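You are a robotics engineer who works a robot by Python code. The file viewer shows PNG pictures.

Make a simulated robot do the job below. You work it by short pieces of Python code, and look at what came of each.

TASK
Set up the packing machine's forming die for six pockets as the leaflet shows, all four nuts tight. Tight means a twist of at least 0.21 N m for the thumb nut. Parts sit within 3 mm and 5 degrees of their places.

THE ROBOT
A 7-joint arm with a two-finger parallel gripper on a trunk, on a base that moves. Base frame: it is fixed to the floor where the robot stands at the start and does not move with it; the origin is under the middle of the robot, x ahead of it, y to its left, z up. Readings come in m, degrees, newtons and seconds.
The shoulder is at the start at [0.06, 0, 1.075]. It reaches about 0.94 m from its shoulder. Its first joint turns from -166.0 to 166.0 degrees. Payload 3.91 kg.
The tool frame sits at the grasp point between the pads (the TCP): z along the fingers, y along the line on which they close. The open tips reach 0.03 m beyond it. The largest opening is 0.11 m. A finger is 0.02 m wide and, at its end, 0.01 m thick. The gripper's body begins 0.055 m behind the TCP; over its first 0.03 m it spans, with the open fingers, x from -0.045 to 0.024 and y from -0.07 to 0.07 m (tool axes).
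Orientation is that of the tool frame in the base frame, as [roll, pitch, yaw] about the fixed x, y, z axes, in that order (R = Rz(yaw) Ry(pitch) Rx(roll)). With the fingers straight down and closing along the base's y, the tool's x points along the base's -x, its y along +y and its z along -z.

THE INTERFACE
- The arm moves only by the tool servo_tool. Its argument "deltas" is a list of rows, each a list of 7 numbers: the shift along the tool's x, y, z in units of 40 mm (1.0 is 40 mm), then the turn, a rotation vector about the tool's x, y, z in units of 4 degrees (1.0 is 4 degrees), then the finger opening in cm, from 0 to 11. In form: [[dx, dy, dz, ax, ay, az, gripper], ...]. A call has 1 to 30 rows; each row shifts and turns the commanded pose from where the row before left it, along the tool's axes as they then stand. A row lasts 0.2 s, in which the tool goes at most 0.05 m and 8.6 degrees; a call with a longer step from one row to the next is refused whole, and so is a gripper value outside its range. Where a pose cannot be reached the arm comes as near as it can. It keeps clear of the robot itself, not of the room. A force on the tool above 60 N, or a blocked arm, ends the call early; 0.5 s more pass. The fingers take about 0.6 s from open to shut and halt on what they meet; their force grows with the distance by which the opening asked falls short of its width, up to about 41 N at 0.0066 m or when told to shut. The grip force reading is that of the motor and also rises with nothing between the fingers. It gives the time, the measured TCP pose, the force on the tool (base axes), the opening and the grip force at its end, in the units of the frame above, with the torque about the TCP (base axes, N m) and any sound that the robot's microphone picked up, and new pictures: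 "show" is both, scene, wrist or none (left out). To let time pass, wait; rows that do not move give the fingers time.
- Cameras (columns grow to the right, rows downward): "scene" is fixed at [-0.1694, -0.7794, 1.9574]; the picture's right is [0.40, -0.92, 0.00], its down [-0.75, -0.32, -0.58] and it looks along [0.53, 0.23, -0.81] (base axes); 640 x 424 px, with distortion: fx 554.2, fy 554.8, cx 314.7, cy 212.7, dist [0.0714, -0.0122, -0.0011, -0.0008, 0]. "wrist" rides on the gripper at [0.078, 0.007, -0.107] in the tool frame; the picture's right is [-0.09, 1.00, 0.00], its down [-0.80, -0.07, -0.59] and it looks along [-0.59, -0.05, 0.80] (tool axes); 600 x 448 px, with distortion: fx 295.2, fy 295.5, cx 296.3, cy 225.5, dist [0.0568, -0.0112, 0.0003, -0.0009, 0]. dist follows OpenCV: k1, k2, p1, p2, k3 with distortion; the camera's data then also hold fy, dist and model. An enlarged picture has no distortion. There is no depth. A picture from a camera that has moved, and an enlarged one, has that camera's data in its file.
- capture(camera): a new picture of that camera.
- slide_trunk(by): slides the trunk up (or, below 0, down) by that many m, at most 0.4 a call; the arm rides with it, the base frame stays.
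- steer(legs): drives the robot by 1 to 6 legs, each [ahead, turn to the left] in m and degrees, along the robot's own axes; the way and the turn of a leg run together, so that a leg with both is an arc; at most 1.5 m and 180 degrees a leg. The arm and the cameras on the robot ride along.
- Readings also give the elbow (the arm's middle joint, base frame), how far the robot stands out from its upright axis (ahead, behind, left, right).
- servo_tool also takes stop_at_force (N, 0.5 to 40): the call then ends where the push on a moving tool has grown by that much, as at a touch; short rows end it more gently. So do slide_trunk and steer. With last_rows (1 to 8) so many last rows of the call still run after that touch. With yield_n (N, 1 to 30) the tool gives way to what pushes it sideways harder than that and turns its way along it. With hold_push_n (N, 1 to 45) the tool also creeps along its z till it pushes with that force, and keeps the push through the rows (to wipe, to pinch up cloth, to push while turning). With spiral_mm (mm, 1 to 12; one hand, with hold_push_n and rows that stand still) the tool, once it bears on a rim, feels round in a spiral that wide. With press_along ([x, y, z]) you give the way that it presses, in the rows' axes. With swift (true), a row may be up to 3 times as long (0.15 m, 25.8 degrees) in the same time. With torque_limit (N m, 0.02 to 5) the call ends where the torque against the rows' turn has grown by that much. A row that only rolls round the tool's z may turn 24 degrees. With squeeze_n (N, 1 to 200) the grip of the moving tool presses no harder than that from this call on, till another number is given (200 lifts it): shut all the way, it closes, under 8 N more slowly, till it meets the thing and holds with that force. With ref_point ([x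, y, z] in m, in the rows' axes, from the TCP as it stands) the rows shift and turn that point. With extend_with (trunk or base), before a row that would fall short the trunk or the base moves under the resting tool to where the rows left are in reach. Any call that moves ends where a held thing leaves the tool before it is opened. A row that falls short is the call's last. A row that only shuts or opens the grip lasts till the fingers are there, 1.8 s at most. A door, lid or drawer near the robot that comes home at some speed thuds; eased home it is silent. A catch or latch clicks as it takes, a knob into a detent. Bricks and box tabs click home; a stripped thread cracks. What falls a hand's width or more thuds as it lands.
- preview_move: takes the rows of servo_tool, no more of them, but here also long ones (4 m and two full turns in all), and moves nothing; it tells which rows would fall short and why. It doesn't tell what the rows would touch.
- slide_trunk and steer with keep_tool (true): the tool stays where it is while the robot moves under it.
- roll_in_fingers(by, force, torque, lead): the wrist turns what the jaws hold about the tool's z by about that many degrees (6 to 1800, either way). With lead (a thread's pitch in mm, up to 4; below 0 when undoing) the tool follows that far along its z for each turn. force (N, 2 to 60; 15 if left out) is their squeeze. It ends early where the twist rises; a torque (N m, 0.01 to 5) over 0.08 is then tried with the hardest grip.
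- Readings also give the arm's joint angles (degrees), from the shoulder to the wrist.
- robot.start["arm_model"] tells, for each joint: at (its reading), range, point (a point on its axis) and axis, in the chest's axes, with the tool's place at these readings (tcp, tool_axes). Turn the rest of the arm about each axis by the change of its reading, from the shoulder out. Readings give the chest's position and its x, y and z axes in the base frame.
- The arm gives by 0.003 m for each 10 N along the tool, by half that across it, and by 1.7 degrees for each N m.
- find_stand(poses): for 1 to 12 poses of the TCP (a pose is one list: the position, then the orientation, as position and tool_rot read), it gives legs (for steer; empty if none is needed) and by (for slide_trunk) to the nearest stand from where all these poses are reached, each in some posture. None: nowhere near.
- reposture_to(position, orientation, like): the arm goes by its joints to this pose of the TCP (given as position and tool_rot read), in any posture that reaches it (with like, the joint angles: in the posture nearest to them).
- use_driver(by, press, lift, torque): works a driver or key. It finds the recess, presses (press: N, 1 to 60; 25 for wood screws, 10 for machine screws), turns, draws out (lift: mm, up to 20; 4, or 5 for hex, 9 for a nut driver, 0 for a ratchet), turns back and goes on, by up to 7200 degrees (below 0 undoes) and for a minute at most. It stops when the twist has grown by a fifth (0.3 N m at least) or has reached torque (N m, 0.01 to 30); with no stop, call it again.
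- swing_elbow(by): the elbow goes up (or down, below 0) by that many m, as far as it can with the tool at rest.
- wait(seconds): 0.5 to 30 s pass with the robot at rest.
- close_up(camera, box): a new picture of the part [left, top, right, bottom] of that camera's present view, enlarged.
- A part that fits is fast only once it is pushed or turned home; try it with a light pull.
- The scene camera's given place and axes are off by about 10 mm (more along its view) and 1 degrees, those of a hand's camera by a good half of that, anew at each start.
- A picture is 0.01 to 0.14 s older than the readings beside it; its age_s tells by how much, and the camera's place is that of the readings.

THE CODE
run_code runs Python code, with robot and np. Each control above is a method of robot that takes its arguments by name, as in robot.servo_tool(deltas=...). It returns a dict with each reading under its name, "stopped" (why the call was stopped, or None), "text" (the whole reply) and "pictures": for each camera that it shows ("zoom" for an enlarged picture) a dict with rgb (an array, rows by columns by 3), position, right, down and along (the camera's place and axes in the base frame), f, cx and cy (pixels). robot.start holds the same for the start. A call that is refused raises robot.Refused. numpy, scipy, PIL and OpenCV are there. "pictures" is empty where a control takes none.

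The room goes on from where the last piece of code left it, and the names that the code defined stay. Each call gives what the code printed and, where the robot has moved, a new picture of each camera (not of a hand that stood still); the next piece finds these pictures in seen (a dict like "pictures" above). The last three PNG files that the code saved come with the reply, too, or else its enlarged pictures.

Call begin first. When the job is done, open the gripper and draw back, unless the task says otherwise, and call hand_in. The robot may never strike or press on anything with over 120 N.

Request:
begin()

```text
The code runs in /workdir/runs/start0.
t: 0.0
position: [-0.105, -0.3867, 1.1901]
tool_rot: [-180.0, 0.0, 179.9]
contact_force: [0.4, 0.4, -0.4]
torque: [0.0, 0.03, -0.01]
opening: 0.1101
finger_force: 0.2
joint angles: [0.7, -27.2, -89.6, 99.7, -27.5, 81.6, -85.8]
elbow: [-0.1118, -0.0345, 1.413]
trunk travel left (down, up): [-0.52, 0.09]
robot x, y, heading: [0.0002, 0.0008, -0.1]
stands out: [0.25, 0.25, 0.258, 0.457]
chest position: [-0.0008, 0.0004, 1.0741]
chest axes: [[1.0, 0.0, 0.0001], [0.0, 1.0, 0.0], [-0.0001, 0.0, 1.0]]
at 0 s; pictures: scene, wrist
```

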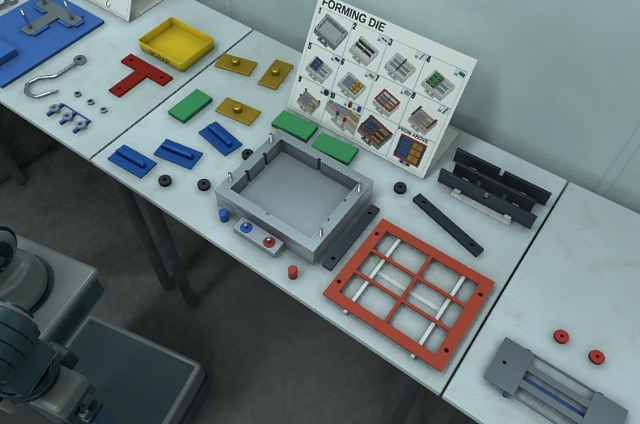

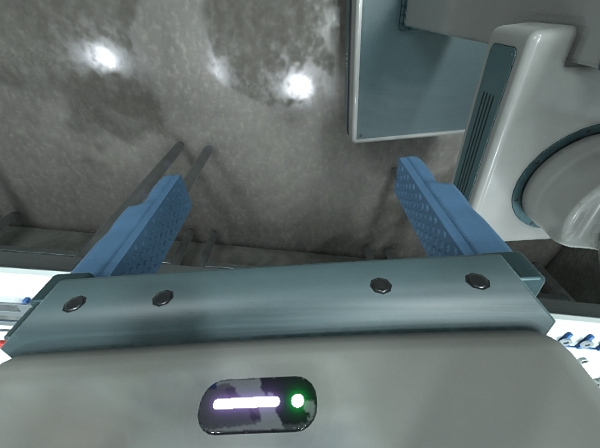

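```python
from PIL import Image
print(robot.start.keys())
print(robot.start['arm_model'])
def save(p,name):
    Image.fromarray(np.asarray(p['rgb']).astype(np.uint8)).save(name)
r=robot.close_up(camera='scene',box=[280,0,480,180]); print(r['text']); save(r['pictures']['zoom'],'a.png')
print({k:(v if k!='rgb' else v.shape) for k,v in r['pictures']['zoom'].items()})
r=robot.close_up(camera='scene',box=[200,110,400,290]); save(r['pictures']['zoom'],'b.png')
r=robot.close_up(camera='scene',box=[90,40,310,200]); save(r['pictures']['zoom'],'c.png')
```

```text
dict_keys(['stopped', 'text', 't', 'position', 'tool_rot', 'contact_force', 'torque', 'opening', 'finger_force', 'joint angles', 'elbow', 'trunk travel left (down, up)', 'robot x, y, heading', 'stands out', 'chest position', 'chest axes', 'pictures', 'arm_model'])
{'at': [0.7, -27.21, -89.56, 99.72, -27.54, 81.58, -85.84], 'range': [[-164.0, 164.0], [-84.0, 118.0], [-147.0, 147.0], [2.0, 147.0], [-164.0, 164.0], [-115.0, 115.0], [-172.0, 172.0]], 'point': [[0.0601, 0.0, -0.1599], [0.0601, 0.0, 0.0001], [0.008, 0.0007, 0.1014], [-0.1138, -0.0357, 0.3382], [-0.1228, -0.1523, 0.3549], [-0.1057, -0.3871, 0.32], [-0.1057, -0.3871, 0.25]], 'axis': [[-0.0001, 0.0, -1.0], [0.0121, 0.9999, 0.0], [-0.4571, 0.0056, 0.8894], [0.8894, -0.0032, 0.4571], [0.0719, -0.9866, -0.1467], [0.9974, 0.0728, -0.0003], [-0.0003, 0.0003, -1.0]], 'slides': [False, False, False, False, False, False, False], 'tcp': [-0.1058, -0.3871, 0.115], 'tool_axes': [[-1.0, -0.0002, 0.0003], [-0.0002, 1.0, 0.0003], [-0.0003, 0.0003, -1.0]]}
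2.38 times; it has an f, cx and cy of its own
{'position': array([-0.1694, -0.7794,  1.9574]), 'right': array([ 0.3951, -0.9186,  0.    ]), 'down': array([-0.7486, -0.322 , -0.5795]), 'along': array([ 0.5324,  0.229 , -0.8149]), 'f': 1318.4, 'cx': 165.7, 'cy': 499.5, 'age_s': 0.05, 'rgb': (422, 640, 3)}
at 0 s; pictures: a.png, b.png, c.png
```

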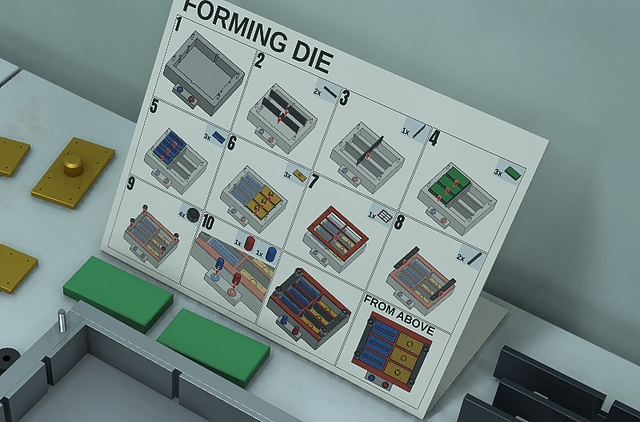

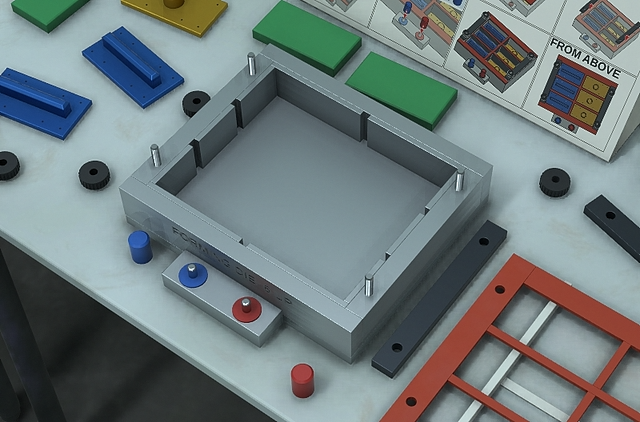

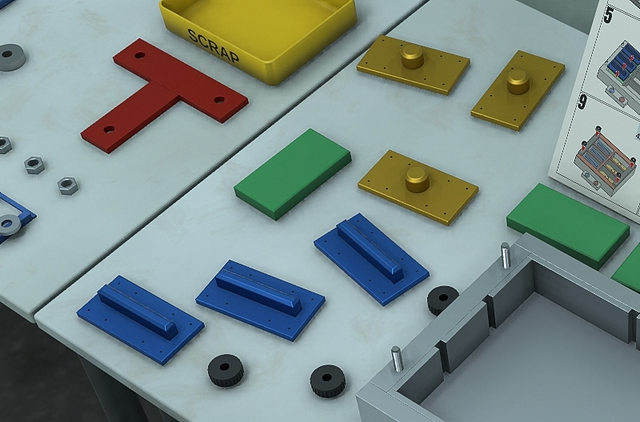

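```python
for n,b in zip('abc',[[300,5,400,72],[365,28,475,100],[290,42,400,115]]):
    r=robot.close_up(camera='scene',box=b); save(r['pictures']['zoom'],n+'.png')
```

```text
at 0 s; pictures: a.png, b.png, c.png
```

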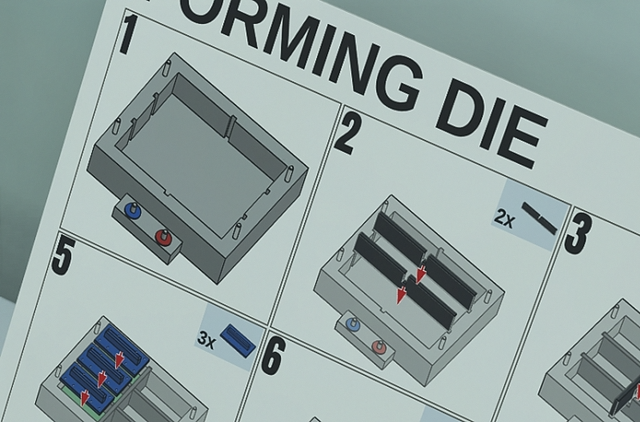

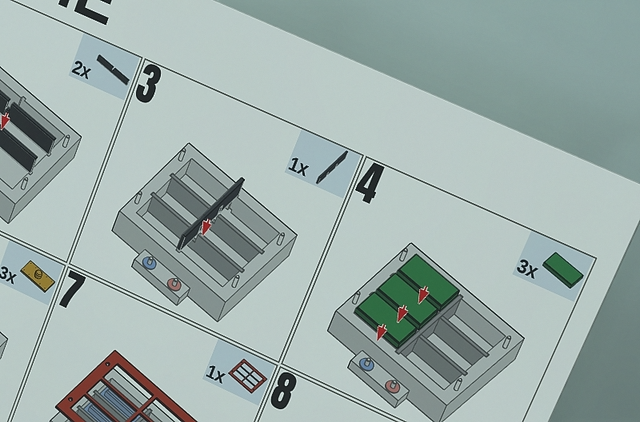

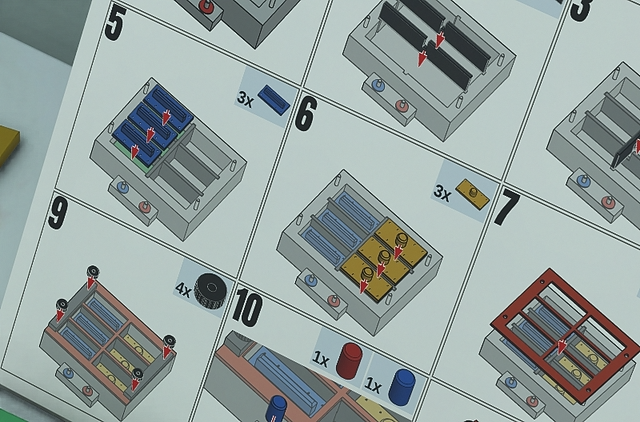

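```python
for n,b in zip('abc',[[340,95,450,175],[400,130,570,260],[310,195,510,385]]):
    r=robot.close_up(camera='scene',box=b); save(r['pictures']['zoom'],n+'.png')
```

```text
at 0 s; pictures: a.png, b.png, c.png
```

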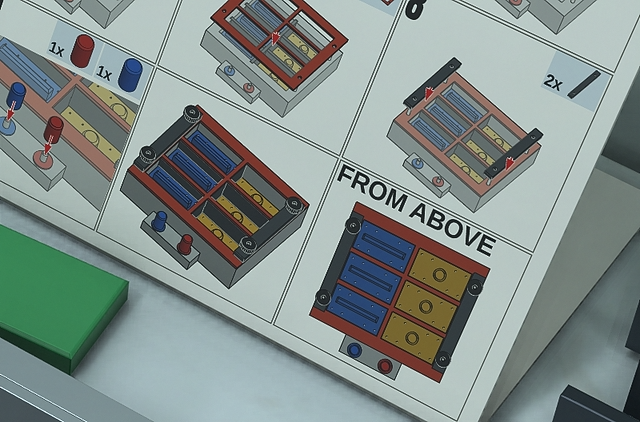

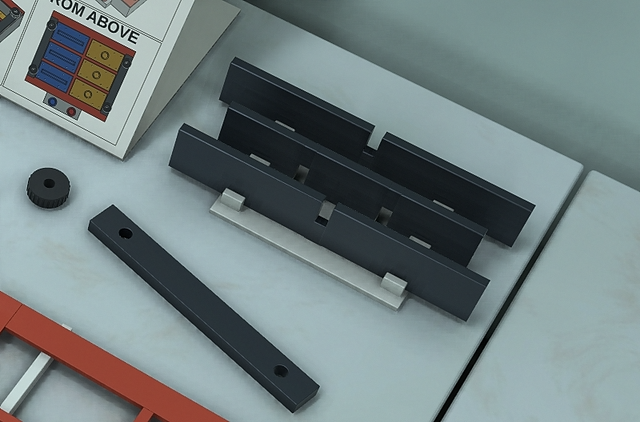

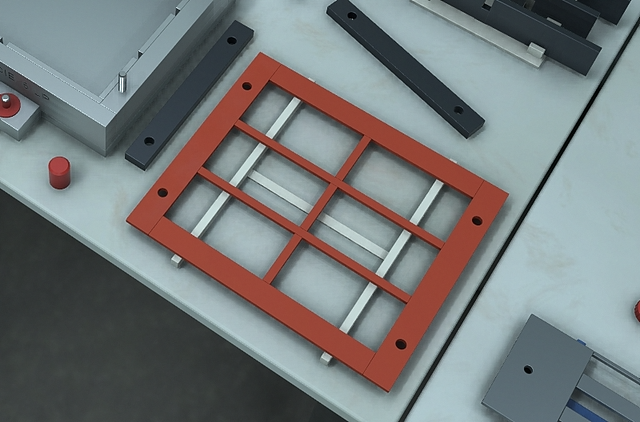

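```python
import cv2, json
from scipy.spatial.transform import Rotation as Rot
S0=robot.start['pictures']['scene']
print({k:(v if k!='rgb' else v.shape) for k,v in S0.items()})
W0=robot.start['pictures']['wrist']
print({k:(v if k!='rgb' else v.shape) for k,v in W0.items()})
def camK(p):
    fy=p.get('fy',p['f'])
    K=np.array([[p['f'],0,p['cx']],[0,fy,p['cy']],[0,0,1.]])
    d=np.array(p.get('dist',[0,0,0,0,0]),float)
    return K,d
def camR(p):
    M=np.array([p['right'],p['down'],p['along']],float)
    U,_,Vt=np.linalg.svd(M); return U@Vt
def ray(p,uv):
    K,d=camK(p)
    n=cv2.undistortPoints(np.array(uv,float).reshape(-1,1,2),K,d).reshape(-1,2)
    v=np.c_[n,np.ones(len(n))]@camR(p)
    return v/np.linalg.norm(v,axis=1)[:,None]
def onz(p,uv,z):
    v=ray(p,uv); o=np.array(p['position'],float)
    t=(z-o[2])/v[:,2]
    return o+v*t[:,None]
def proj(p,P):
    K,d=camK(p)
    Pc=(np.array(P,float).reshape(-1,3)-np.array(p['position']))@camR(p).T
    uv,_=cv2.projectPoints(Pc,np.zeros(3),np.zeros(3),K,d)
    return uv.reshape(-1,2)
np.set_printoptions(precision=4,suppress=True,linewidth=160)
for z in (0.75,0.85,0.95):
    print(z); print(onz(S0,[[92,160],[440,396],[568,182],[252,30],[295,195],[410,295],[490,190],[130,160],[235,65]],z))
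```

```text
{'position': array([-0.1694, -0.7794,  1.9574]), 'right': array([ 0.3951, -0.9186,  0.    ]), 'down': array([-0.7486, -0.322 , -0.5795]), 'along': array([ 0.5324,  0.229 , -0.8149]), 'f': 554.2, 'cx': 314.7, 'cy': 212.7, 'fy': 554.8, 'dist': array([ 0.0714, -0.0122, -0.0011, -0.0008,  0.    ]), 'model': 'radial', 'age_s': 0.05, 'rgb': (424, 640, 3)}
{'position': array([-0.1856, -0.3811,  1.2968]), 'right': array([ 0.088 ,  0.9961, -0.0011]), 'down': array([ 0.8015, -0.0702,  0.594 ]), 'along': array([ 0.5916, -0.0531, -0.8045]), 'f': 295.2, 'cx': 296.3, 'cy': 225.5, 'fy': 295.5, 'dist': array([ 0.0568, -0.0112,  0.0003, -0.0009,  0.    ]), 'model': 'radial', 'age_s': 0.039, 'rgb': (448, 600, 3)}
0.75
[[ 0.5381  0.2105  0.75  ]
 [ 0.2823 -0.8782  0.75  ]
 [ 0.9885 -1.0381  0.75  ]
 [ 1.2433  0.0634  0.75  ]
 [ 0.6526 -0.3672  0.75  ]
 [ 0.4866 -0.7475  0.75  ]
 [ 0.8786 -0.8506  0.75  ]
 [ 0.5805  0.1139  0.75  ]
 [ 1.0599  0.0328  0.75  ]]
0.85
[[ 0.4795  0.1285  0.85  ]
 [ 0.2449 -0.87    0.85  ]
 [ 0.8926 -1.0167  0.85  ]
 [ 1.1263 -0.0064  0.85  ]
 [ 0.5845 -0.4013  0.85  ]
 [ 0.4323 -0.7501  0.85  ]
 [ 0.7918 -0.8447  0.85  ]
 [ 0.5184  0.0399  0.85  ]
 [ 0.9581 -0.0345  0.85  ]]
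0.95
[[ 0.4209  0.0466  0.95  ]
 [ 0.2075 -0.8618  0.95  ]
 [ 0.7967 -0.9953  0.95  ]
 [ 1.0093 -0.0762  0.95  ]
 [ 0.5164 -0.4355  0.95  ]
 [ 0.378  -0.7528  0.95  ]
 [ 0.705  -0.8388  0.95  ]
 [ 0.4563 -0.0341  0.95  ]
 [ 0.8563 -0.1017  0.95  ]]
at 0 s; pictures: none, as the robot has not moved
```

```python
r=robot.close_up(camera='scene',box=[0,150,320,424]); save(r['pictures']['zoom'],'a.png')
r=robot.close_up(camera='scene',box=[300,250,640,424]); save(r['pictures']['zoom'],'b.png')
r=robot.close_up(camera='wrist',box=[300,0,600,260]); save(r['pictures']['zoom'],'c.png')
```

```text
at 0 s; pictures: a.png, b.png, c.png
```

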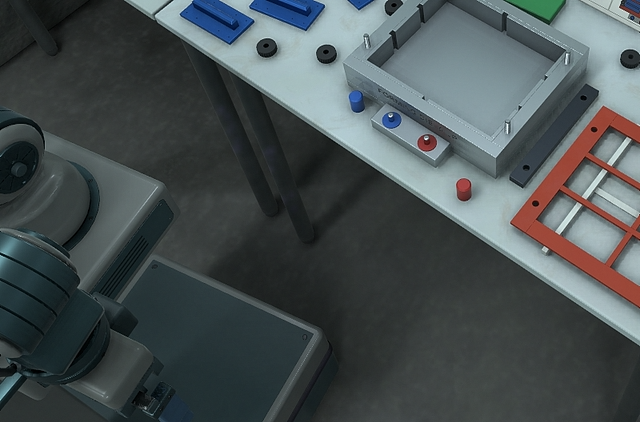

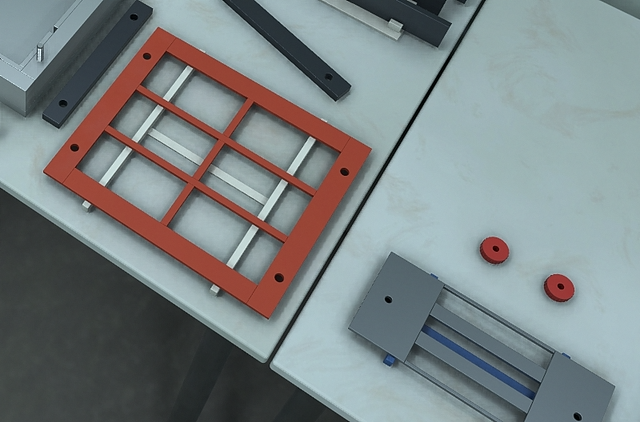

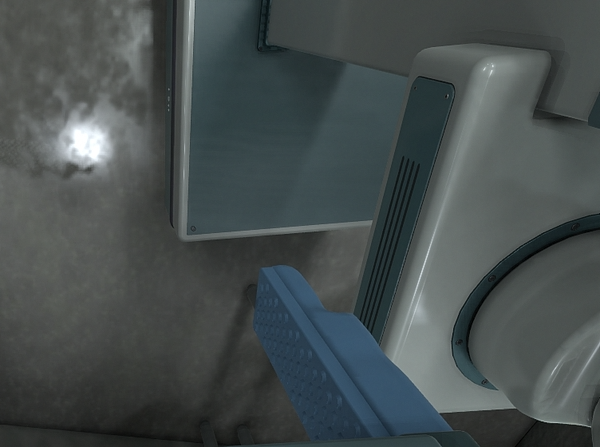

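```python
ST={'r':robot.start,'grip':11.0}
def upd(r):
    if 'position' in r: ST['r']=r
    return r
def P(): return np.array(ST['r']['position'],float)
def RR(): return Rot.from_euler('xyz',ST['r']['tool_rot'],degrees=True)
def Rdown(yaw,tilt=0.,roll=0.):
    # tilt: about tool y (deg), roll: about tool x
    return Rot.from_euler('xyz',[180,0,yaw],degrees=True)*Rot.from_euler('y',tilt,degrees=True)*Rot.from_euler('x',roll,degrees=True)
def mkrows(p0,R0,p1,R1,g,step=0.035,rot=7.0,nmin=1):
    p0=np.array(p0,float);p1=np.array(p1,float)
    rv=(R0.inv()*R1).as_rotvec()
    n=int(max(nmin,np.ceil(np.linalg.norm(p1-p0)/step),np.ceil(np.degrees(np.linalg.norm(rv))/rot)))
    rows=[]
    for i in range(n):
        Ri=R0*Rot.from_rotvec(rv*i/n)
        d=Ri.inv().apply((p1-p0)/n)/0.04
        rows.append([*map(float,d),*map(float,np.degrees(rv)/n/4),float(g)])
    return rows
def brief(r):
    return 'p %s rot %s F %s T %s open %.4f ff %.1f stop %s'%(np.array(r['position']),np.array(r['tool_rot']),np.array(r['contact_force']),np.array(r['torque']),r['opening'],r['finger_force'],r['stopped'])
p1=np.array([0.35,-0.35,1.19]); R1=Rdown(167)
rows=mkrows(P(),RR(),p1,R1,11)
print(robot.preview_move(deltas=rows)['text'])
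r=upd(robot.servo_tool(deltas=rows,show='both')); print(r['text'])
```

```text
every row is in reach
t: 3.4
position: [0.3478, -0.3472, 1.1902]
tool_rot: [-180.0, -0.2, 167.2]
contact_force: [0.1, -0.4, -0.3]
torque: [0.02, 0.01, 0.01]
opening: 0.1101
finger_force: 0.0
joint angles: [-4.1, 21.2, -70.5, 94.0, 20.1, 79.4, -56.2]
elbow: [0.2158, -0.0249, 1.4257]
joints allow a turn about the tool's z of: [260.0, -130.0]
trunk travel left (down, up): [-0.52, 0.09]
robot x, y, heading: [0.0002, 0.0008, -0.1]
stands out: [0.399, 0.25, 0.258, 0.418]
chest position: [-0.0011, 0.0003, 1.0742]
chest axes: [[1.0, 0.0, 0.0004], [0.0, 1.0, 0.0001], [-0.0004, -0.0001, 1.0]]
at 3 s; pictures: scene, wrist
```

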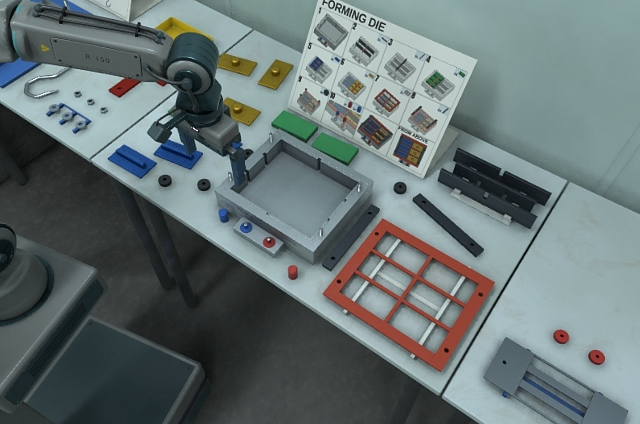

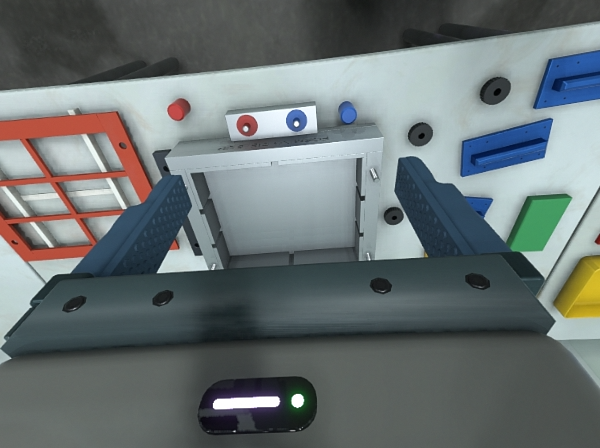

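```python
def tri(obs):
    A=np.zeros((3,3));b=np.zeros(3);L=[]
    for p,uv in obs:
        v=ray(p,[uv])[0];o=np.array(p['position'],float);M=np.eye(3)-np.outer(v,v);A+=M;b+=M@o;L.append((M,o))
    X=np.linalg.solve(A,b)
    return X,[round(float(np.linalg.norm(M@(X-o)))*1000,1) for M,o in L]
W=seen['wrist'];S=seen['scene']
for a,b in [((165.5,179.5),(496,89)),((204,183),(420,133)),((293,269),(176,111)),((224,212),(348,113)),((269,241),(246,125)),((384,233),(123,146))]:
    print(tri([(S,a),(W,b)]))
print(ST['r']['position'],W['position'])
```

```text
(array([ 0.3646, -0.2114,  1.0697]), [6.1, 6.1])
(array([ 0.4317, -0.2382,  0.9803]), [15.0, 15.0])
(array([ 0.3384, -0.5002,  0.9246]), [13.4, 13.4])
(array([ 0.395 , -0.3052,  0.9535]), [14.6, 14.6])
(array([ 0.3778, -0.4246,  0.9307]), [13.8, 13.8])
(array([ 0.4098, -0.624 ,  0.9516]), [81.9, 81.9])
[0.3478, -0.3472, 1.1902] [ 0.2737 -0.3236  1.2976]
at 3 s; pictures: none, as the robot has not moved
```

```python
VIEWS=[]
def keep(r,name=None):
    p=dict(r['pictures']['wrist']); p['tp']=np.array(r['position'],float); p['tr']=np.array(r['tool_rot'],float); p['name']=name
    VIEWS.append(p); return p
def go(p1,R1=None,g=None,step=0.035,rot=7.0,show='none',hold=0,**kw):
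    if g is None: g=ST['grip']
    ST['grip']=g
    if R1 is None: R1=ST.get('Rc',RR())
    rows=mkrows(P(),RR(),p1,R1,g,step,rot)+[[0,0,0,0,0,0,g]]*hold
    ST['Rc']=R1
    while rows:
        part,rows=rows[:30],rows[30:]
        r=upd(robot.servo_tool(deltas=part,show=show if not rows else 'none',**kw))
        if r['stopped']: print('STOPPED',r['stopped']); break
    return r
def snap(name=None):
    r=upd(robot.wait(seconds=0.5))
    c=robot.capture(camera='wrist')
    rr=dict(r); rr['pictures']=c['pictures']
    return keep(rr,name)
v0=snap('v0')
print(brief(ST['r']))
r=go([0.45,-0.25,1.19],Rdown(167,0)); print(brief(r))
v1=snap('v1'); print(brief(ST['r']))
save(v1,'a.png')
```

```text
p [ 0.3481 -0.3473  1.19  ] rot [-180.    -0.2  167.2] F [-0.4 -0.1 -0.1] T [-0.02 -0.02  0.02] open 0.1101 ff 0.1 stop None
p [ 0.4509 -0.2517  1.189 ] rot [179.9   0.2 167.3] F [-0.5 -0.7  0.4] T [ 0.   -0.02  0.02] open 0.1101 ff 0.0 stop None
p [ 0.4507 -0.2515  1.1891] rot [179.8   0.2 167.3] F [ 0.2 -0.1 -0.6] T [-0.03  0.01 -0.01] open 0.1101 ff 0.0 stop None
at 6 s; pictures: scene, wrist, a.png
```

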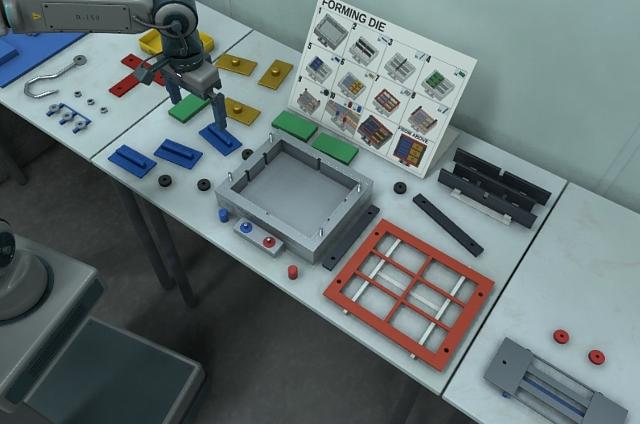

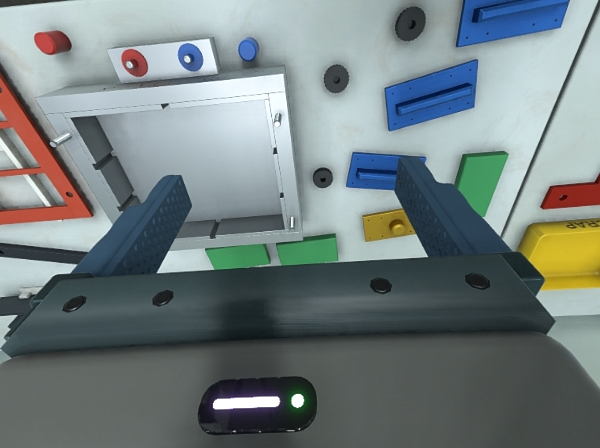

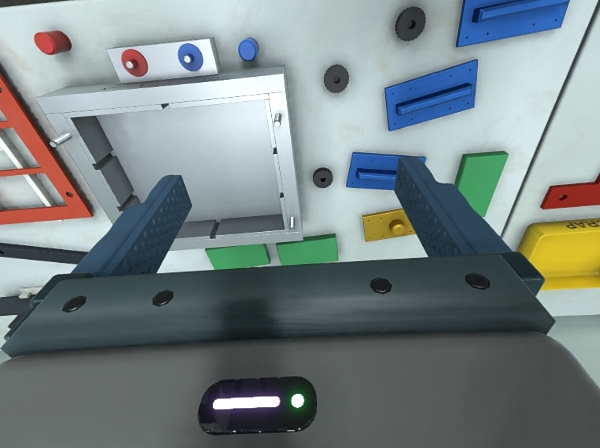

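```python
for a,b in [((496,89),(411,22)),((420,133),(336,78)),((393,214),(323,177)),((176,111),(46,42)),((348,113),(249,50))]:
    print(tri([(v0,a),(v1,b)]))
for z in (0.9,0.95):
    print(onz(v0,[[10,90],[300,58],[590,24]],z))
print(robot.start['arm_model']['range'])
```

```text
(array([ 0.4351, -0.1097,  0.8845]), [0.3, 0.3])
(array([ 0.4637, -0.2024,  0.8819]), [0.5, 0.5])
(array([ 0.5953, -0.2534,  0.8761]), [0.8, 0.8])
(array([ 0.3302, -0.5038,  0.8996]), [0.2, 0.2])
(array([ 0.4019, -0.2933,  0.8927]), [0.4, 0.4])
[[ 0.2526 -0.6789  0.9   ]
 [ 0.3218 -0.3344  0.9   ]
 [ 0.3919 -0.0297  0.9   ]]
[[ 0.2553 -0.6342  0.95  ]
 [ 0.3158 -0.3331  0.95  ]
 [ 0.377  -0.0667  0.95  ]]
[[-164.0, 164.0], [-84.0, 118.0], [-147.0, 147.0], [2.0, 147.0], [-164.0, 164.0], [-115.0, 115.0], [-172.0, 172.0]]
at 6 s; pictures: none, as the robot has not moved
```

```python
th=np.radians(-12.1); U=np.array([np.cos(th),np.sin(th),0]); V=np.array([-np.sin(th),np.cos(th),0])
def uv(X): X=np.array(X).reshape(-1,3); return np.c_[X@U,X@V,X[:,2]]
print('carriage',onz(S,[[97,268],[60,330],[20,238]],0.915))
print('carriage W0',onz(W0,[[545,28],[500,28],[455,180]],0.915))
print('base',onz(S,[[203,366],[92,315]],0.25))
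print('legs',uv(onz(S,[[190,303],[168,287]],0.0)))
print('edge',uv(onz(S,[[92,160],[440,396],[568,182],[252,30]],0.87)))
print('edge W',uv(onz(v0,[[10,90],[300,58],[590,24]],0.87)))
print('die,frame,div,blue,yel,yel',uv(onz(S,[[295,195],[410,295],[490,190],[500,175],[130,160],[235,65],[275,73]],0.89)))
print('nuts',uv(onz(S,[[165.5,179.5],[204,183]],0.883)),uv([[0.4351,-0.1097,0.88],[0.4637,-0.2024,0.88]]))
print('legs W',uv(onz(v0,[[410,30],[445,26],[175,60],[143,62]],0.0)))
```

```text
carriage [[ 0.1953 -0.1175  0.915 ]
 [ 0.0514 -0.1367  0.915 ]
 [ 0.1933  0.0801  0.915 ]]
carriage W0 [[-0.1372 -0.1249  0.915 ]
 [-0.1424 -0.1707  0.915 ]
 [ 0.0347 -0.1741  0.915 ]]
base [[ 0.2655 -0.2109  0.25  ]
 [ 0.2747  0.212   0.25  ]]
legs [[0.5048 0.1534 0.    ]
 [0.5064 0.2712 0.    ]]
edge [[ 0.4339  0.2077  0.87  ]
 [ 0.4142 -0.7993  0.87  ]
 [ 1.0663 -0.8068  0.87  ]
 [ 1.0826  0.2113  0.87  ]]
edge W [[ 0.3934 -0.6374  0.87  ]
 [ 0.3885 -0.2596  0.87  ]
 [ 0.3935  0.0766  0.87  ]]
die,frame,div,blue,yel,yel [[ 0.6319 -0.289   0.89  ]
 [ 0.5589 -0.6484  0.89  ]
 [ 0.9168 -0.665   0.89  ]
 [ 0.9737 -0.6647  0.89  ]
 [ 0.4804  0.1135  0.89  ]
 [ 0.9099  0.1323  0.89  ]
 [ 0.9502  0.0178  0.89  ]]
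nuts [[ 0.4893  0.0032  0.883 ]
 [ 0.536  -0.081   0.883 ]] [[ 0.4484 -0.0161  0.88  ]
 [ 0.4958 -0.1007  0.88  ]]
legs W [[ 0.4528  0.1414  0.    ]
 [ 0.4555  0.2629  0.    ]
 [ 0.4599 -0.734   0.    ]
 [ 0.4566 -0.8561  0.    ]]
at 6 s; pictures: none, as the robot has not moved
```

```python
r=go([0.36,-0.08,1.22],Rdown(180)); print(brief(r))
r=upd(robot.steer(legs=[[0,-102]])); print(r['text'])
```

```text
p [ 0.3607 -0.0808  1.2186] rot [-179.7   -0.2  179.8] F [-0.5 -0.4 -0.1] T [ 0.01 -0.01  0.  ] open 0.1101 ff 0.1 stop None
t: 12.2
position: [-0.1466, -0.3406, 1.2179]
tool_rot: [-179.9, -0.2, 79.4]
contact_force: [-0.7, 0.2, -0.3]
torque: [0.01, -0.01, 0.0]
opening: 0.1101
finger_force: 0.0
joint angles: [-48.2, -19.8, -48.0, 112.7, -14.9, 81.4, 4.5]
elbow: [-0.098, 0.0057, 1.4416]
trunk travel left (down, up): [-0.52, 0.09]
robot x, y, heading: [0.0014, 0.0016, -100.3]
stands out: [0.407, 0.258, 0.258, 0.258]
chest position: [-0.0008, 0.0004, 1.0741]
chest axes: [[-0.1794, -0.9838, 0.0], [0.9838, -0.1794, 0.0], [0.0, 0.0, 1.0]]
at 12 s; pictures: scene, wrist
```

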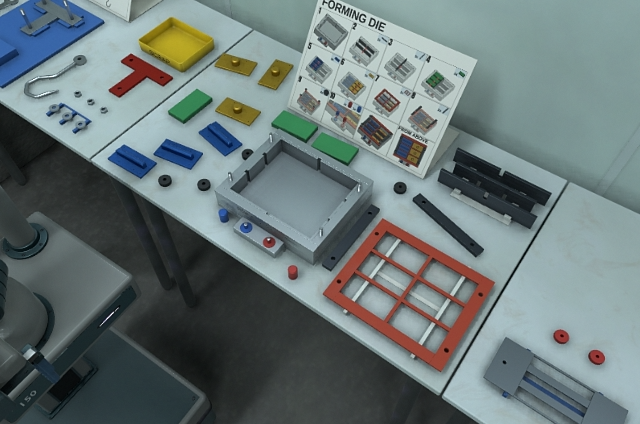

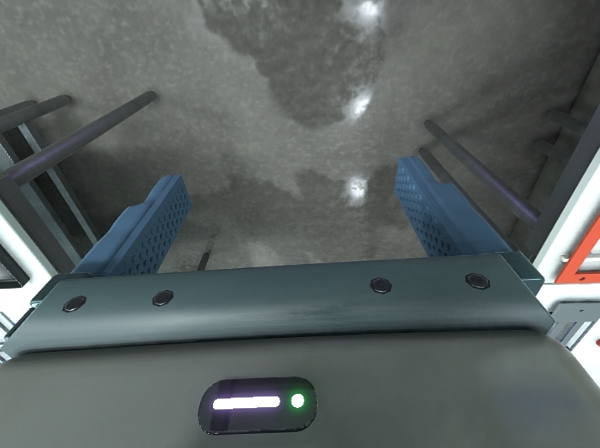

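```python
W=seen['wrist']
print('legs',uv(onz(W,[[155,95],[70,100],[207,253],[428,123],[422,152]],0.0)))
for z in (0.8,0.87,0.95): print('edge',uv(onz(W,[[2,200],[50,275],[598,175],[545,262]],z)))
print(uv([[0.0014,0.0016,0]]))
```

```text
legs [[-0.6714 -0.5535  0.    ]
 [-1.0231 -0.5584  0.    ]
 [-0.6709 -1.427   0.    ]
 [ 0.4811 -0.7362  0.    ]
 [ 0.4815 -0.8686  0.    ]]
edge [[-0.6732 -0.5727  0.8   ]
 [-0.696  -0.7834  0.8   ]
 [ 0.4833 -0.5873  0.8   ]
 [ 0.4827 -0.8112  0.8   ]]
edge [[-0.5923 -0.5345  0.87  ]
 [-0.6121 -0.7172  0.87  ]
 [ 0.4099 -0.5472  0.87  ]
 [ 0.4094 -0.7413  0.87  ]]
edge [[-0.4999 -0.491   0.95  ]
 [-0.5162 -0.6415  0.95  ]
 [ 0.3261 -0.5014  0.95  ]
 [ 0.3257 -0.6613  0.95  ]]
[[0.001  0.0019 0.    ]]
at 12 s; pictures: none, as the robot has not moved
```

```python
def base():
    x,y,h=ST['r']['robot x, y, heading']; q=uv([[x,y,0]])[0]; return q[0],q[1],h+12.1
r=upd(robot.steer(legs=[[0.44,0]])); print(base(),r['stopped'])
r=upd(robot.steer(legs=[[0,-base()[2]]])); print(base(),r['stopped'])
print(r['text'])
```

```text
(np.float64(0.013903782336276808), np.float64(-0.43648274288538086), -88.4) None
(np.float64(0.012709480595876082), np.float64(-0.4366365068371895), 0.5) None
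t: 19.1
position: [0.2597, -0.5839, 1.2173]
tool_rot: [-179.8, -0.2, 168.3]
contact_force: [0.3, -0.6, 0.1]
torque: [-0.01, 0.0, -0.01]
opening: 0.1101
finger_force: 0.0
joint angles: [-48.1, -19.8, -48.0, 112.8, -14.9, 81.3, 4.5]
elbow: [-0.0873, -0.5257, 1.4411]
trunk travel left (down, up): [-0.52, 0.09]
robot x, y, heading: [-0.0791, -0.4296, -11.6]
stands out: [0.407, 0.256, 0.258, 0.258]
chest position: [-0.0781, -0.4322, 1.0752]
chest axes: [[0.9801, -0.1985, -0.0001], [0.1985, 0.9801, 0.0], [0.0001, 0.0, 1.0]]
at 19 s; pictures: scene, wrist
```

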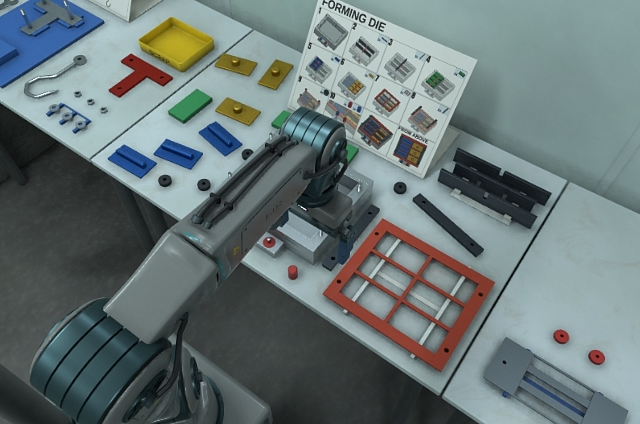

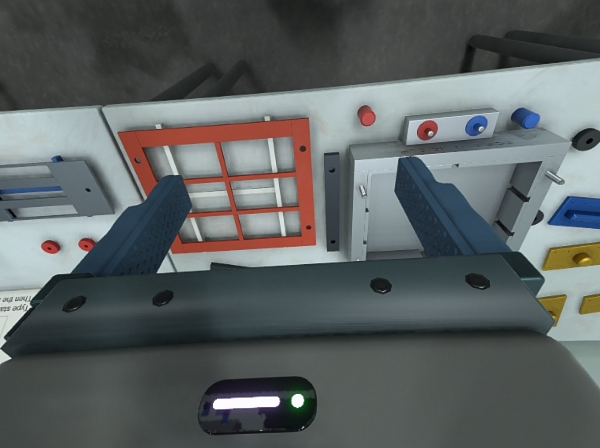

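```python
def xyz(u,v,z): return u*U+v*V+np.array([0,0,z])
Y0=167.9
r=go(xyz(0.36,-0.44,1.2),Rdown(Y0,30),show='wrist'); print(brief(r))
w=snap('carr'); save(w,'a.png')
```

```text
p [ 0.2599 -0.5051  1.1993] rot [-180.   -30.1  167.9] F [-0.4 -0.2 -0.6] T [ 0.04 -0.03 -0.02] open 0.1101 ff 0.3 stop None
at 21 s; pictures: scene, wrist, a.png
```

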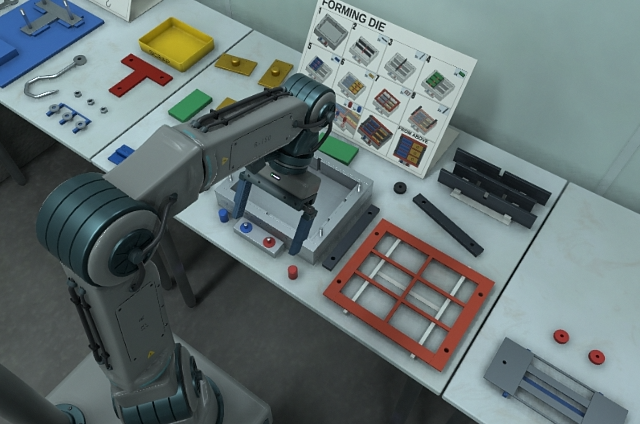

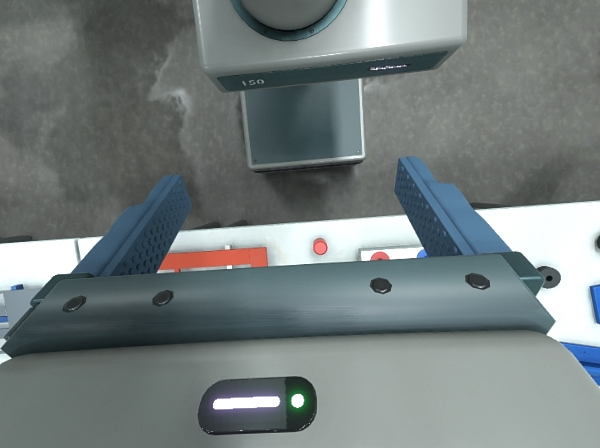

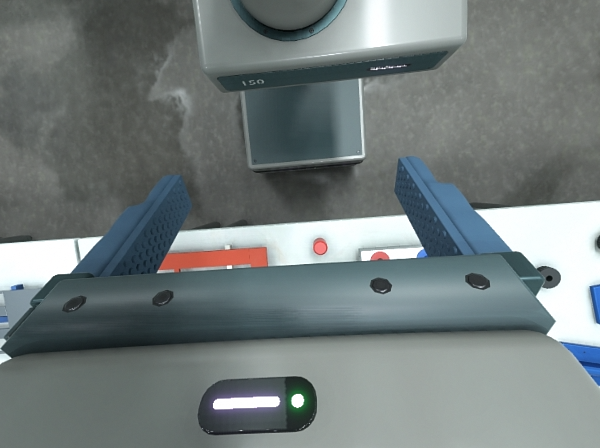

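```python
print('carr top',uv(onz(w,[[207,74],[462,43],[335,60]],0.915)))
for z in (0.8,0.76): print('carr bottom',uv(onz(w,[[222,92],[438,69]],z)))
print('base',uv(onz(w,[[250,172],[365,163]],0.25)))
print('edge',uv(onz(w,[[180,230],[400,215]],0.87)))
print(tri([(v0,(176,111)),(v1,(46,42)),(w,(320,247))]))
```

```text
carr top [[ 0.1811 -0.5596  0.915 ]
 [ 0.1771 -0.2307  0.915 ]
 [ 0.1793 -0.3894  0.915 ]]
carr bottom [[ 0.1657 -0.5722  0.8   ]
 [ 0.1646 -0.2114  0.8   ]]
carr bottom [[ 0.1521 -0.5826  0.76  ]
 [ 0.1509 -0.1946  0.76  ]]
base [[ 0.258  -0.645   0.25  ]
 [ 0.2599 -0.2321  0.25  ]]
edge [[ 0.3908 -0.6436  0.87  ]
 [ 0.3922 -0.2994  0.87  ]]
(array([ 0.3301, -0.5051,  0.8973]), [0.6, 0.3, 0.3])
at 21 s; pictures: none, as the robot has not moved
```

```python
r=upd(robot.steer(legs=[[0.165,0]])); print(base(),r['stopped']); print(r['text'])
```

```text
(np.float64(0.17902691567075874), np.float64(-0.439128652521576), 0.40000000000000036) None
t: 22.7
position: [0.4213, -0.5386, 1.2004]
tool_rot: [180.0, -30.0, 167.8]
contact_force: [1.3, -0.9, 0.1]
torque: [0.0, 0.0, -0.01]
opening: 0.1101
finger_force: 0.1
joint angles: [-50.4, 2.0, -52.6, 107.6, 0.6, 101.2, -2.0]
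elbow: [0.1871, -0.4786, 1.4536]
trunk travel left (down, up): [-0.52, 0.09]
robot x, y, heading: [0.083, -0.4669, -11.7]
stands out: [0.504, 0.256, 0.258, 0.258]
chest position: [0.0821, -0.464, 1.0753]
chest axes: [[0.9796, -0.2012, -0.0003], [0.2012, 0.9796, -0.0001], [0.0003, 0.0, 1.0]]
at 23 s; pictures: scene, wrist
```

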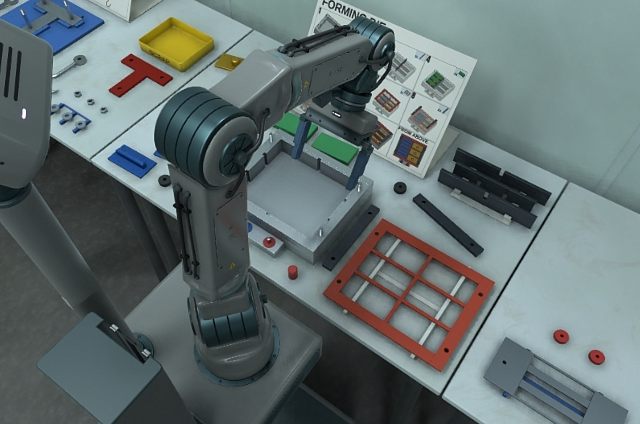

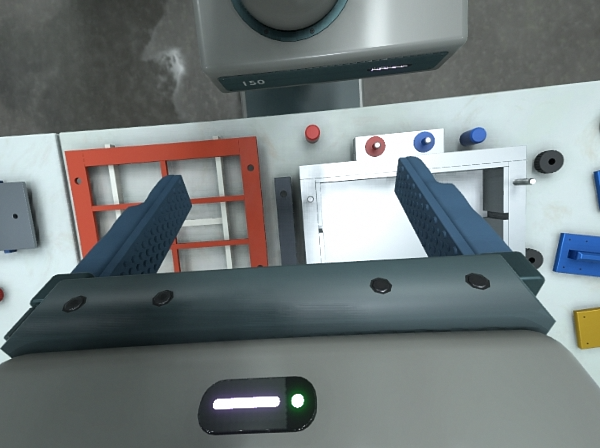

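```python
import time
def hires(nx=3,ny=2,box=(0,0,600,290),name=None,wait=True):
    if wait: upd(robot.wait(seconds=0.5))
    r=ST['r']
    l,t,rt,b=box; tiles=[]
    w=(rt-l)/nx; h=(b-t)/ny; m=7
    for j in range(ny):
        for i in range(nx):
            bx=[max(0,l+i*w-m),max(0,t+j*h-m),min(600,l+(i+1)*w+m),min(448,t+(j+1)*h+m)]
            tiles.append(robot.close_up(camera='wrist',box=[int(round(x)) for x in bx])['pictures']['zoom'])
    f=float(np.mean([z['f'] for z in tiles])); k=f/295.2
    cx=(296.3-l)*k; cy=(225.5-t)*k
    Wd=int((rt-l)*k); H=int((b-t)*k)
    acc=np.zeros((H,Wd,3),np.float32); wt=np.zeros((H,Wd),np.float32)
    for z in tiles:
        s=f/z['f']; M=np.array([[s,0,cx-s*z['cx']],[0,s,cy-s*z['cy']]])
        hh,ww=z['rgb'].shape[:2]
        yy,xx=np.mgrid[:hh,:ww]; wz=np.minimum(np.minimum(xx,ww-1-xx),np.minimum(yy,hh-1-yy)).astype(np.float32).clip(0,20)
        a=cv2.warpAffine(z['rgb'].astype(np.float32),M,(Wd,H),flags=cv2.INTER_LINEAR,borderMode=cv2.BORDER_REPLICATE); ww_=cv2.warpAffine(wz,M,(Wd,H))
        acc+=a*ww_[...,None]; wt+=ww_
    img=(acc/np.maximum(wt,1e-6)[...,None]).clip(0,255).astype(np.uint8)
    z=tiles[0]
    p=dict(rgb=img,f=f,cx=cx,cy=cy,position=np.array(z['position']),right=z['right'],down=z['down'],along=z['along'],tp=np.array(r['position'],float),tr=np.array(r['tool_rot'],float),name=name)
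    p['raw']={k_:np.array(z[k_],float) for k_ in ('position','right','down','along')}
    return p
r=go(xyz(0.60,-0.31,1.08),Rdown(Y0,15)); print(brief(r))
t0=time.time(); h0=hires(name='h0'); print(time.time()-t0,h0['rgb'].shape,h0['f'])
save(h0,'a.png')
```

```text
p [ 0.5232 -0.4306  1.0817] rot [-179.9  -15.2  168. ] F [-0.2 -0.8  0. ] T [ 0.02 -0.03  0.  ] open 0.1101 ff 0.2 stop None
4.539799213409424 (839, 1736, 3) 854.4000000000001
at 25 s; pictures: scene, wrist, a.png
```

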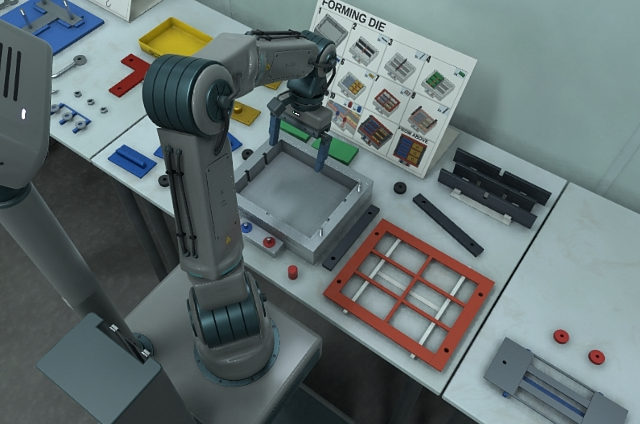

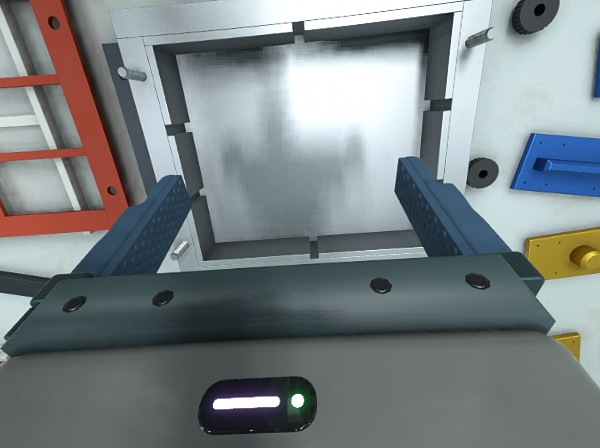

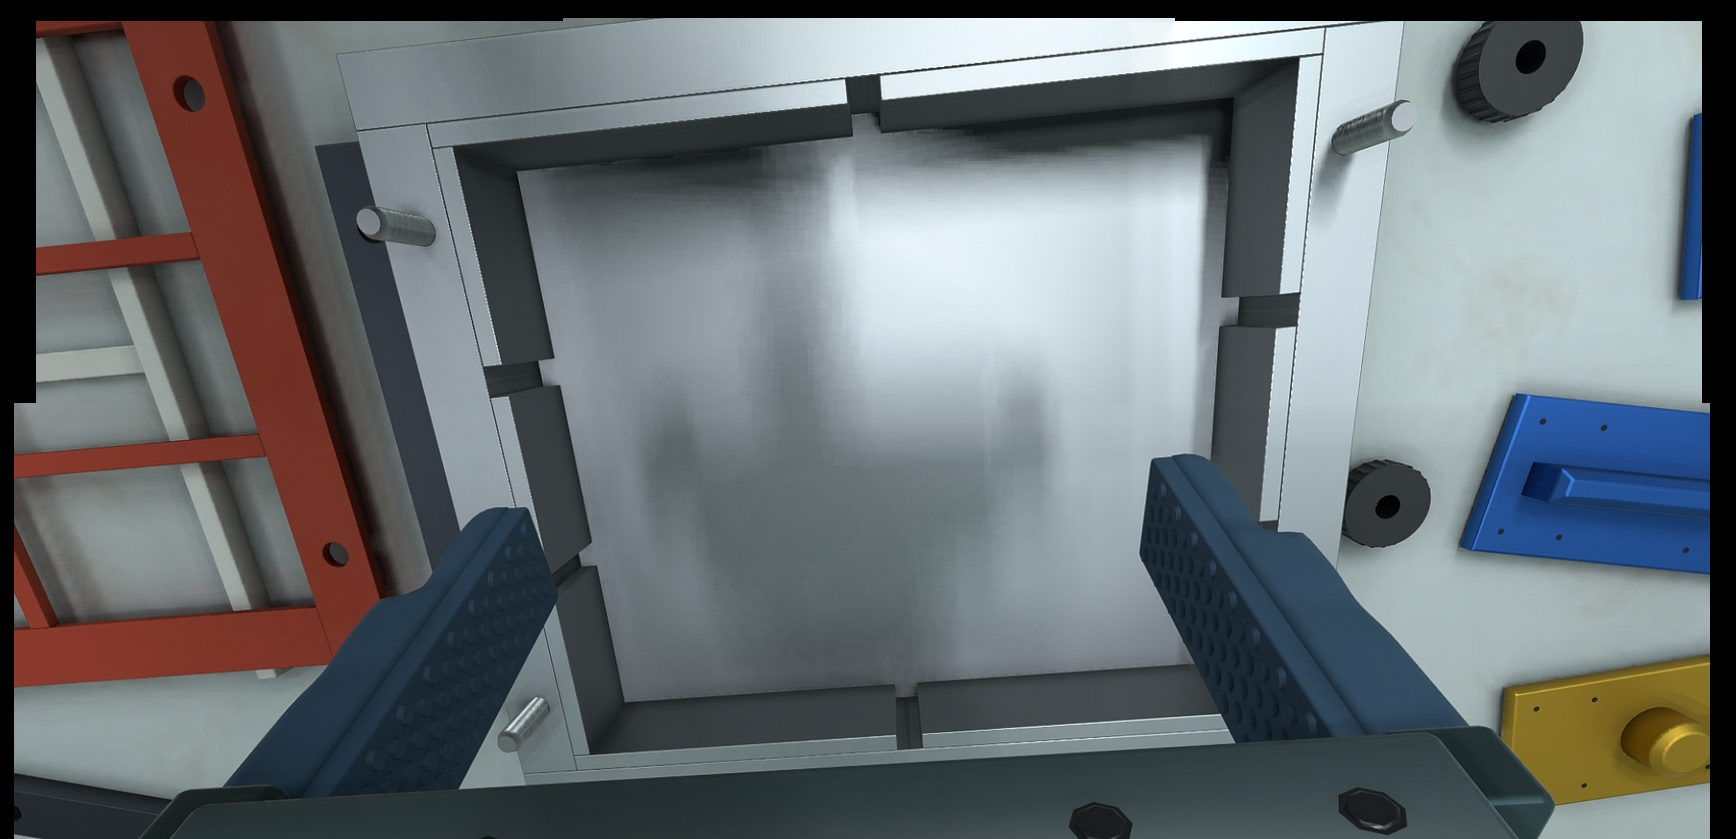

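```python
print('leaflet base',uv(onz(S0,[[287,107],[423,178],[459,131]],0.87))-[0.04,0.02,0])
for z in (1.05,1.1,1.15): print('leaflet top',uv(onz(S0,[[476,58]],z))-[0.035,0.02,0])
print('blue',uv(onz(h0,[[1543,421],[1604,428],[1500,531],[1559,537]],0.878)))
print('die',uv(onz(h0,[[455,148],[1301,58],[590,754],[337,54]],0.92)))
def ortho(p,z,u0,u1,v0_,v1_,res=0.0003,grid=0.01,pts=None,lines=None):
    # picture: up = +u, left = +v
    nu=int((u1-u0)/res); nv=int((v1_-v0_)/res)
    uu=u1-(np.arange(nu))*res; vv=v1_-(np.arange(nv))*res
    UU,VV=np.meshgrid(uu,vv,indexing='ij')
    X=UU[...,None]*U+VV[...,None]*V+np.array([0,0,z])
    if 'dist' in p: q=proj(p,X.reshape(-1,3)).reshape(nu,nv,2)
    else:
        Pc=(X-np.array(p['position']))@camR(p).T
        q=np.stack([Pc[...,0]/Pc[...,2]*p['f']+p['cx'],Pc[...,1]/Pc[...,2]*p['f']+p['cy']],-1)
    img=cv2.remap(p['rgb'],q[...,0].astype(np.float32),q[...,1].astype(np.float32),cv2.INTER_CUBIC)
    if grid:
        ov=img.copy()
        for g in np.arange(np.ceil(u0/grid)*grid,u1,grid):
            y=int(round((u1-g)/res)); cv2.line(ov,(0,y),(nv,y),(255,255,0),1); cv2.putText(img,'%.0f'%(g*1000),(2,y-2),0,0.4,(255,0,255),1)
        for g in np.arange(np.ceil(v0_/grid)*grid,v1_,grid):
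            x=int(round((v1_-g)/res)); cv2.line(ov,(x,0),(x,nu),(255,255,0),1); cv2.putText(img,'%.0f'%(g*1000),(x+2,12),0,0.4,(255,0,255),1)
        img=cv2.addWeighted(img,0.75,ov,0.25,0)
    return img
def sv(img,name): Image.fromarray(img).save(name)
```

```text
leaflet base [[ 0.8369 -0.0992  0.87  ]
 [ 0.8329 -0.53    0.87  ]
 [ 1.0294 -0.5295  0.87  ]]
leaflet top [[ 1.1016 -0.4981  1.05  ]]
leaflet top [[ 1.0389 -0.5157  1.1   ]]
leaflet top [[ 0.9761 -0.5333  1.15  ]]
blue [[ 0.609  -0.0668  0.878 ]
 [ 0.6133 -0.0445  0.878 ]
 [ 0.6492 -0.0746  0.878 ]
 [ 0.6533 -0.0521  0.878 ]]
die [[ 0.4976 -0.4248  0.92  ]
 [ 0.4969 -0.1832  0.92  ]
 [ 0.6975 -0.4246  0.92  ]
 [ 0.4719 -0.4524  0.92  ]]
at 25 s; pictures: none, as the robot has not moved
```

```python
CT=np.array([0.078,0.007,-0.107])
Rw0=Rot.from_euler('xyz',robot.start['tool_rot'],degrees=True)
CRn=camR(W0)@Rw0.as_matrix()   # rows: camera axes in tool frame
print(CRn, Rw0.inv().apply(np.array(W0['position'])-np.array(robot.start['position'])))
def lookpose(target,yaw,tilt,dist,px=(296,115)):
    R=Rdown(yaw,tilt)
    d=np.array([(px[0]-296.3)/295.2,(px[1]-225.5)/295.5,1]); d/=np.linalg.norm(d); d=d@CRn
    return np.array(target)-R.apply(d*dist+CT),R
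CAL=[]
tg=xyz(0.62,-0.04,0.88)
for yaw,tilt,dist in [(Y0,10,0.30),(Y0+50,0,0.27),(Y0+100,12,0.32)]:
    p,R=lookpose(tg,yaw,tilt,dist); print(uv(p))
    pv=robot.preview_move(deltas=mkrows(P(),RR(),p,R,11))['text']; print(pv)
    if 'every row' not in pv: break
    r=go(p,R); CAL.append(hires(name='cal%d'%len(CAL))); print(brief(ST['r']),ST['r']['joint angles'])
for n,c in zip('abc',CAL): sv(cv2.resize(c['rgb'],None,fx=0.6,fy=0.6,interpolation=cv2.INTER_AREA),n+'.png')
```

```text
[[-0.0863  0.9963  0.0011]
 [-0.8016 -0.0688 -0.594 ]
 [-0.5917 -0.0521  0.8045]] [ 0.0806  0.0055 -0.1067]
[[ 0.6476 -0.0393  1.0594]]
every row is in reach
p [ 0.6217 -0.171   1.0586] rot [180.   -9.8 168. ] F [-0.1  1.1  0.8] T [-0.03 -0.01  0.  ] open 0.1101 ff 0.0 stop None [-62.8, 40.8, -35.9, 75.7, 28.4, 79.8, 25.2]
[[ 0.6228 -0.0368  1.0326]]
every row is in reach
p [ 0.6006 -0.1684  1.0294] rot [ 179.7    0.  -142.5] F [ 0.2 -0.8 -0.5] T [ 0.01  0.02 -0.04] open 0.1101 ff 0.0 stop None [-64.3, 34.4, -27.9, 88.1, 17.7, 61.9, -17.0]
[[ 0.6132 -0.0082  1.0783]]
every row is in reach
p [ 0.5989 -0.1368  1.08  ] rot [179.8 -12.1 -91.8] F [ 1.   0.1 -0.4] T [ 0.05  0.   -0.01] open 0.1101 ff 0.1 stop None [-62.1, 37.3, -18.1, 72.8, 1.4, 78.9, -53.3]
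at 33 s; pictures: scene, wrist, a.png, b.png, c.png
```

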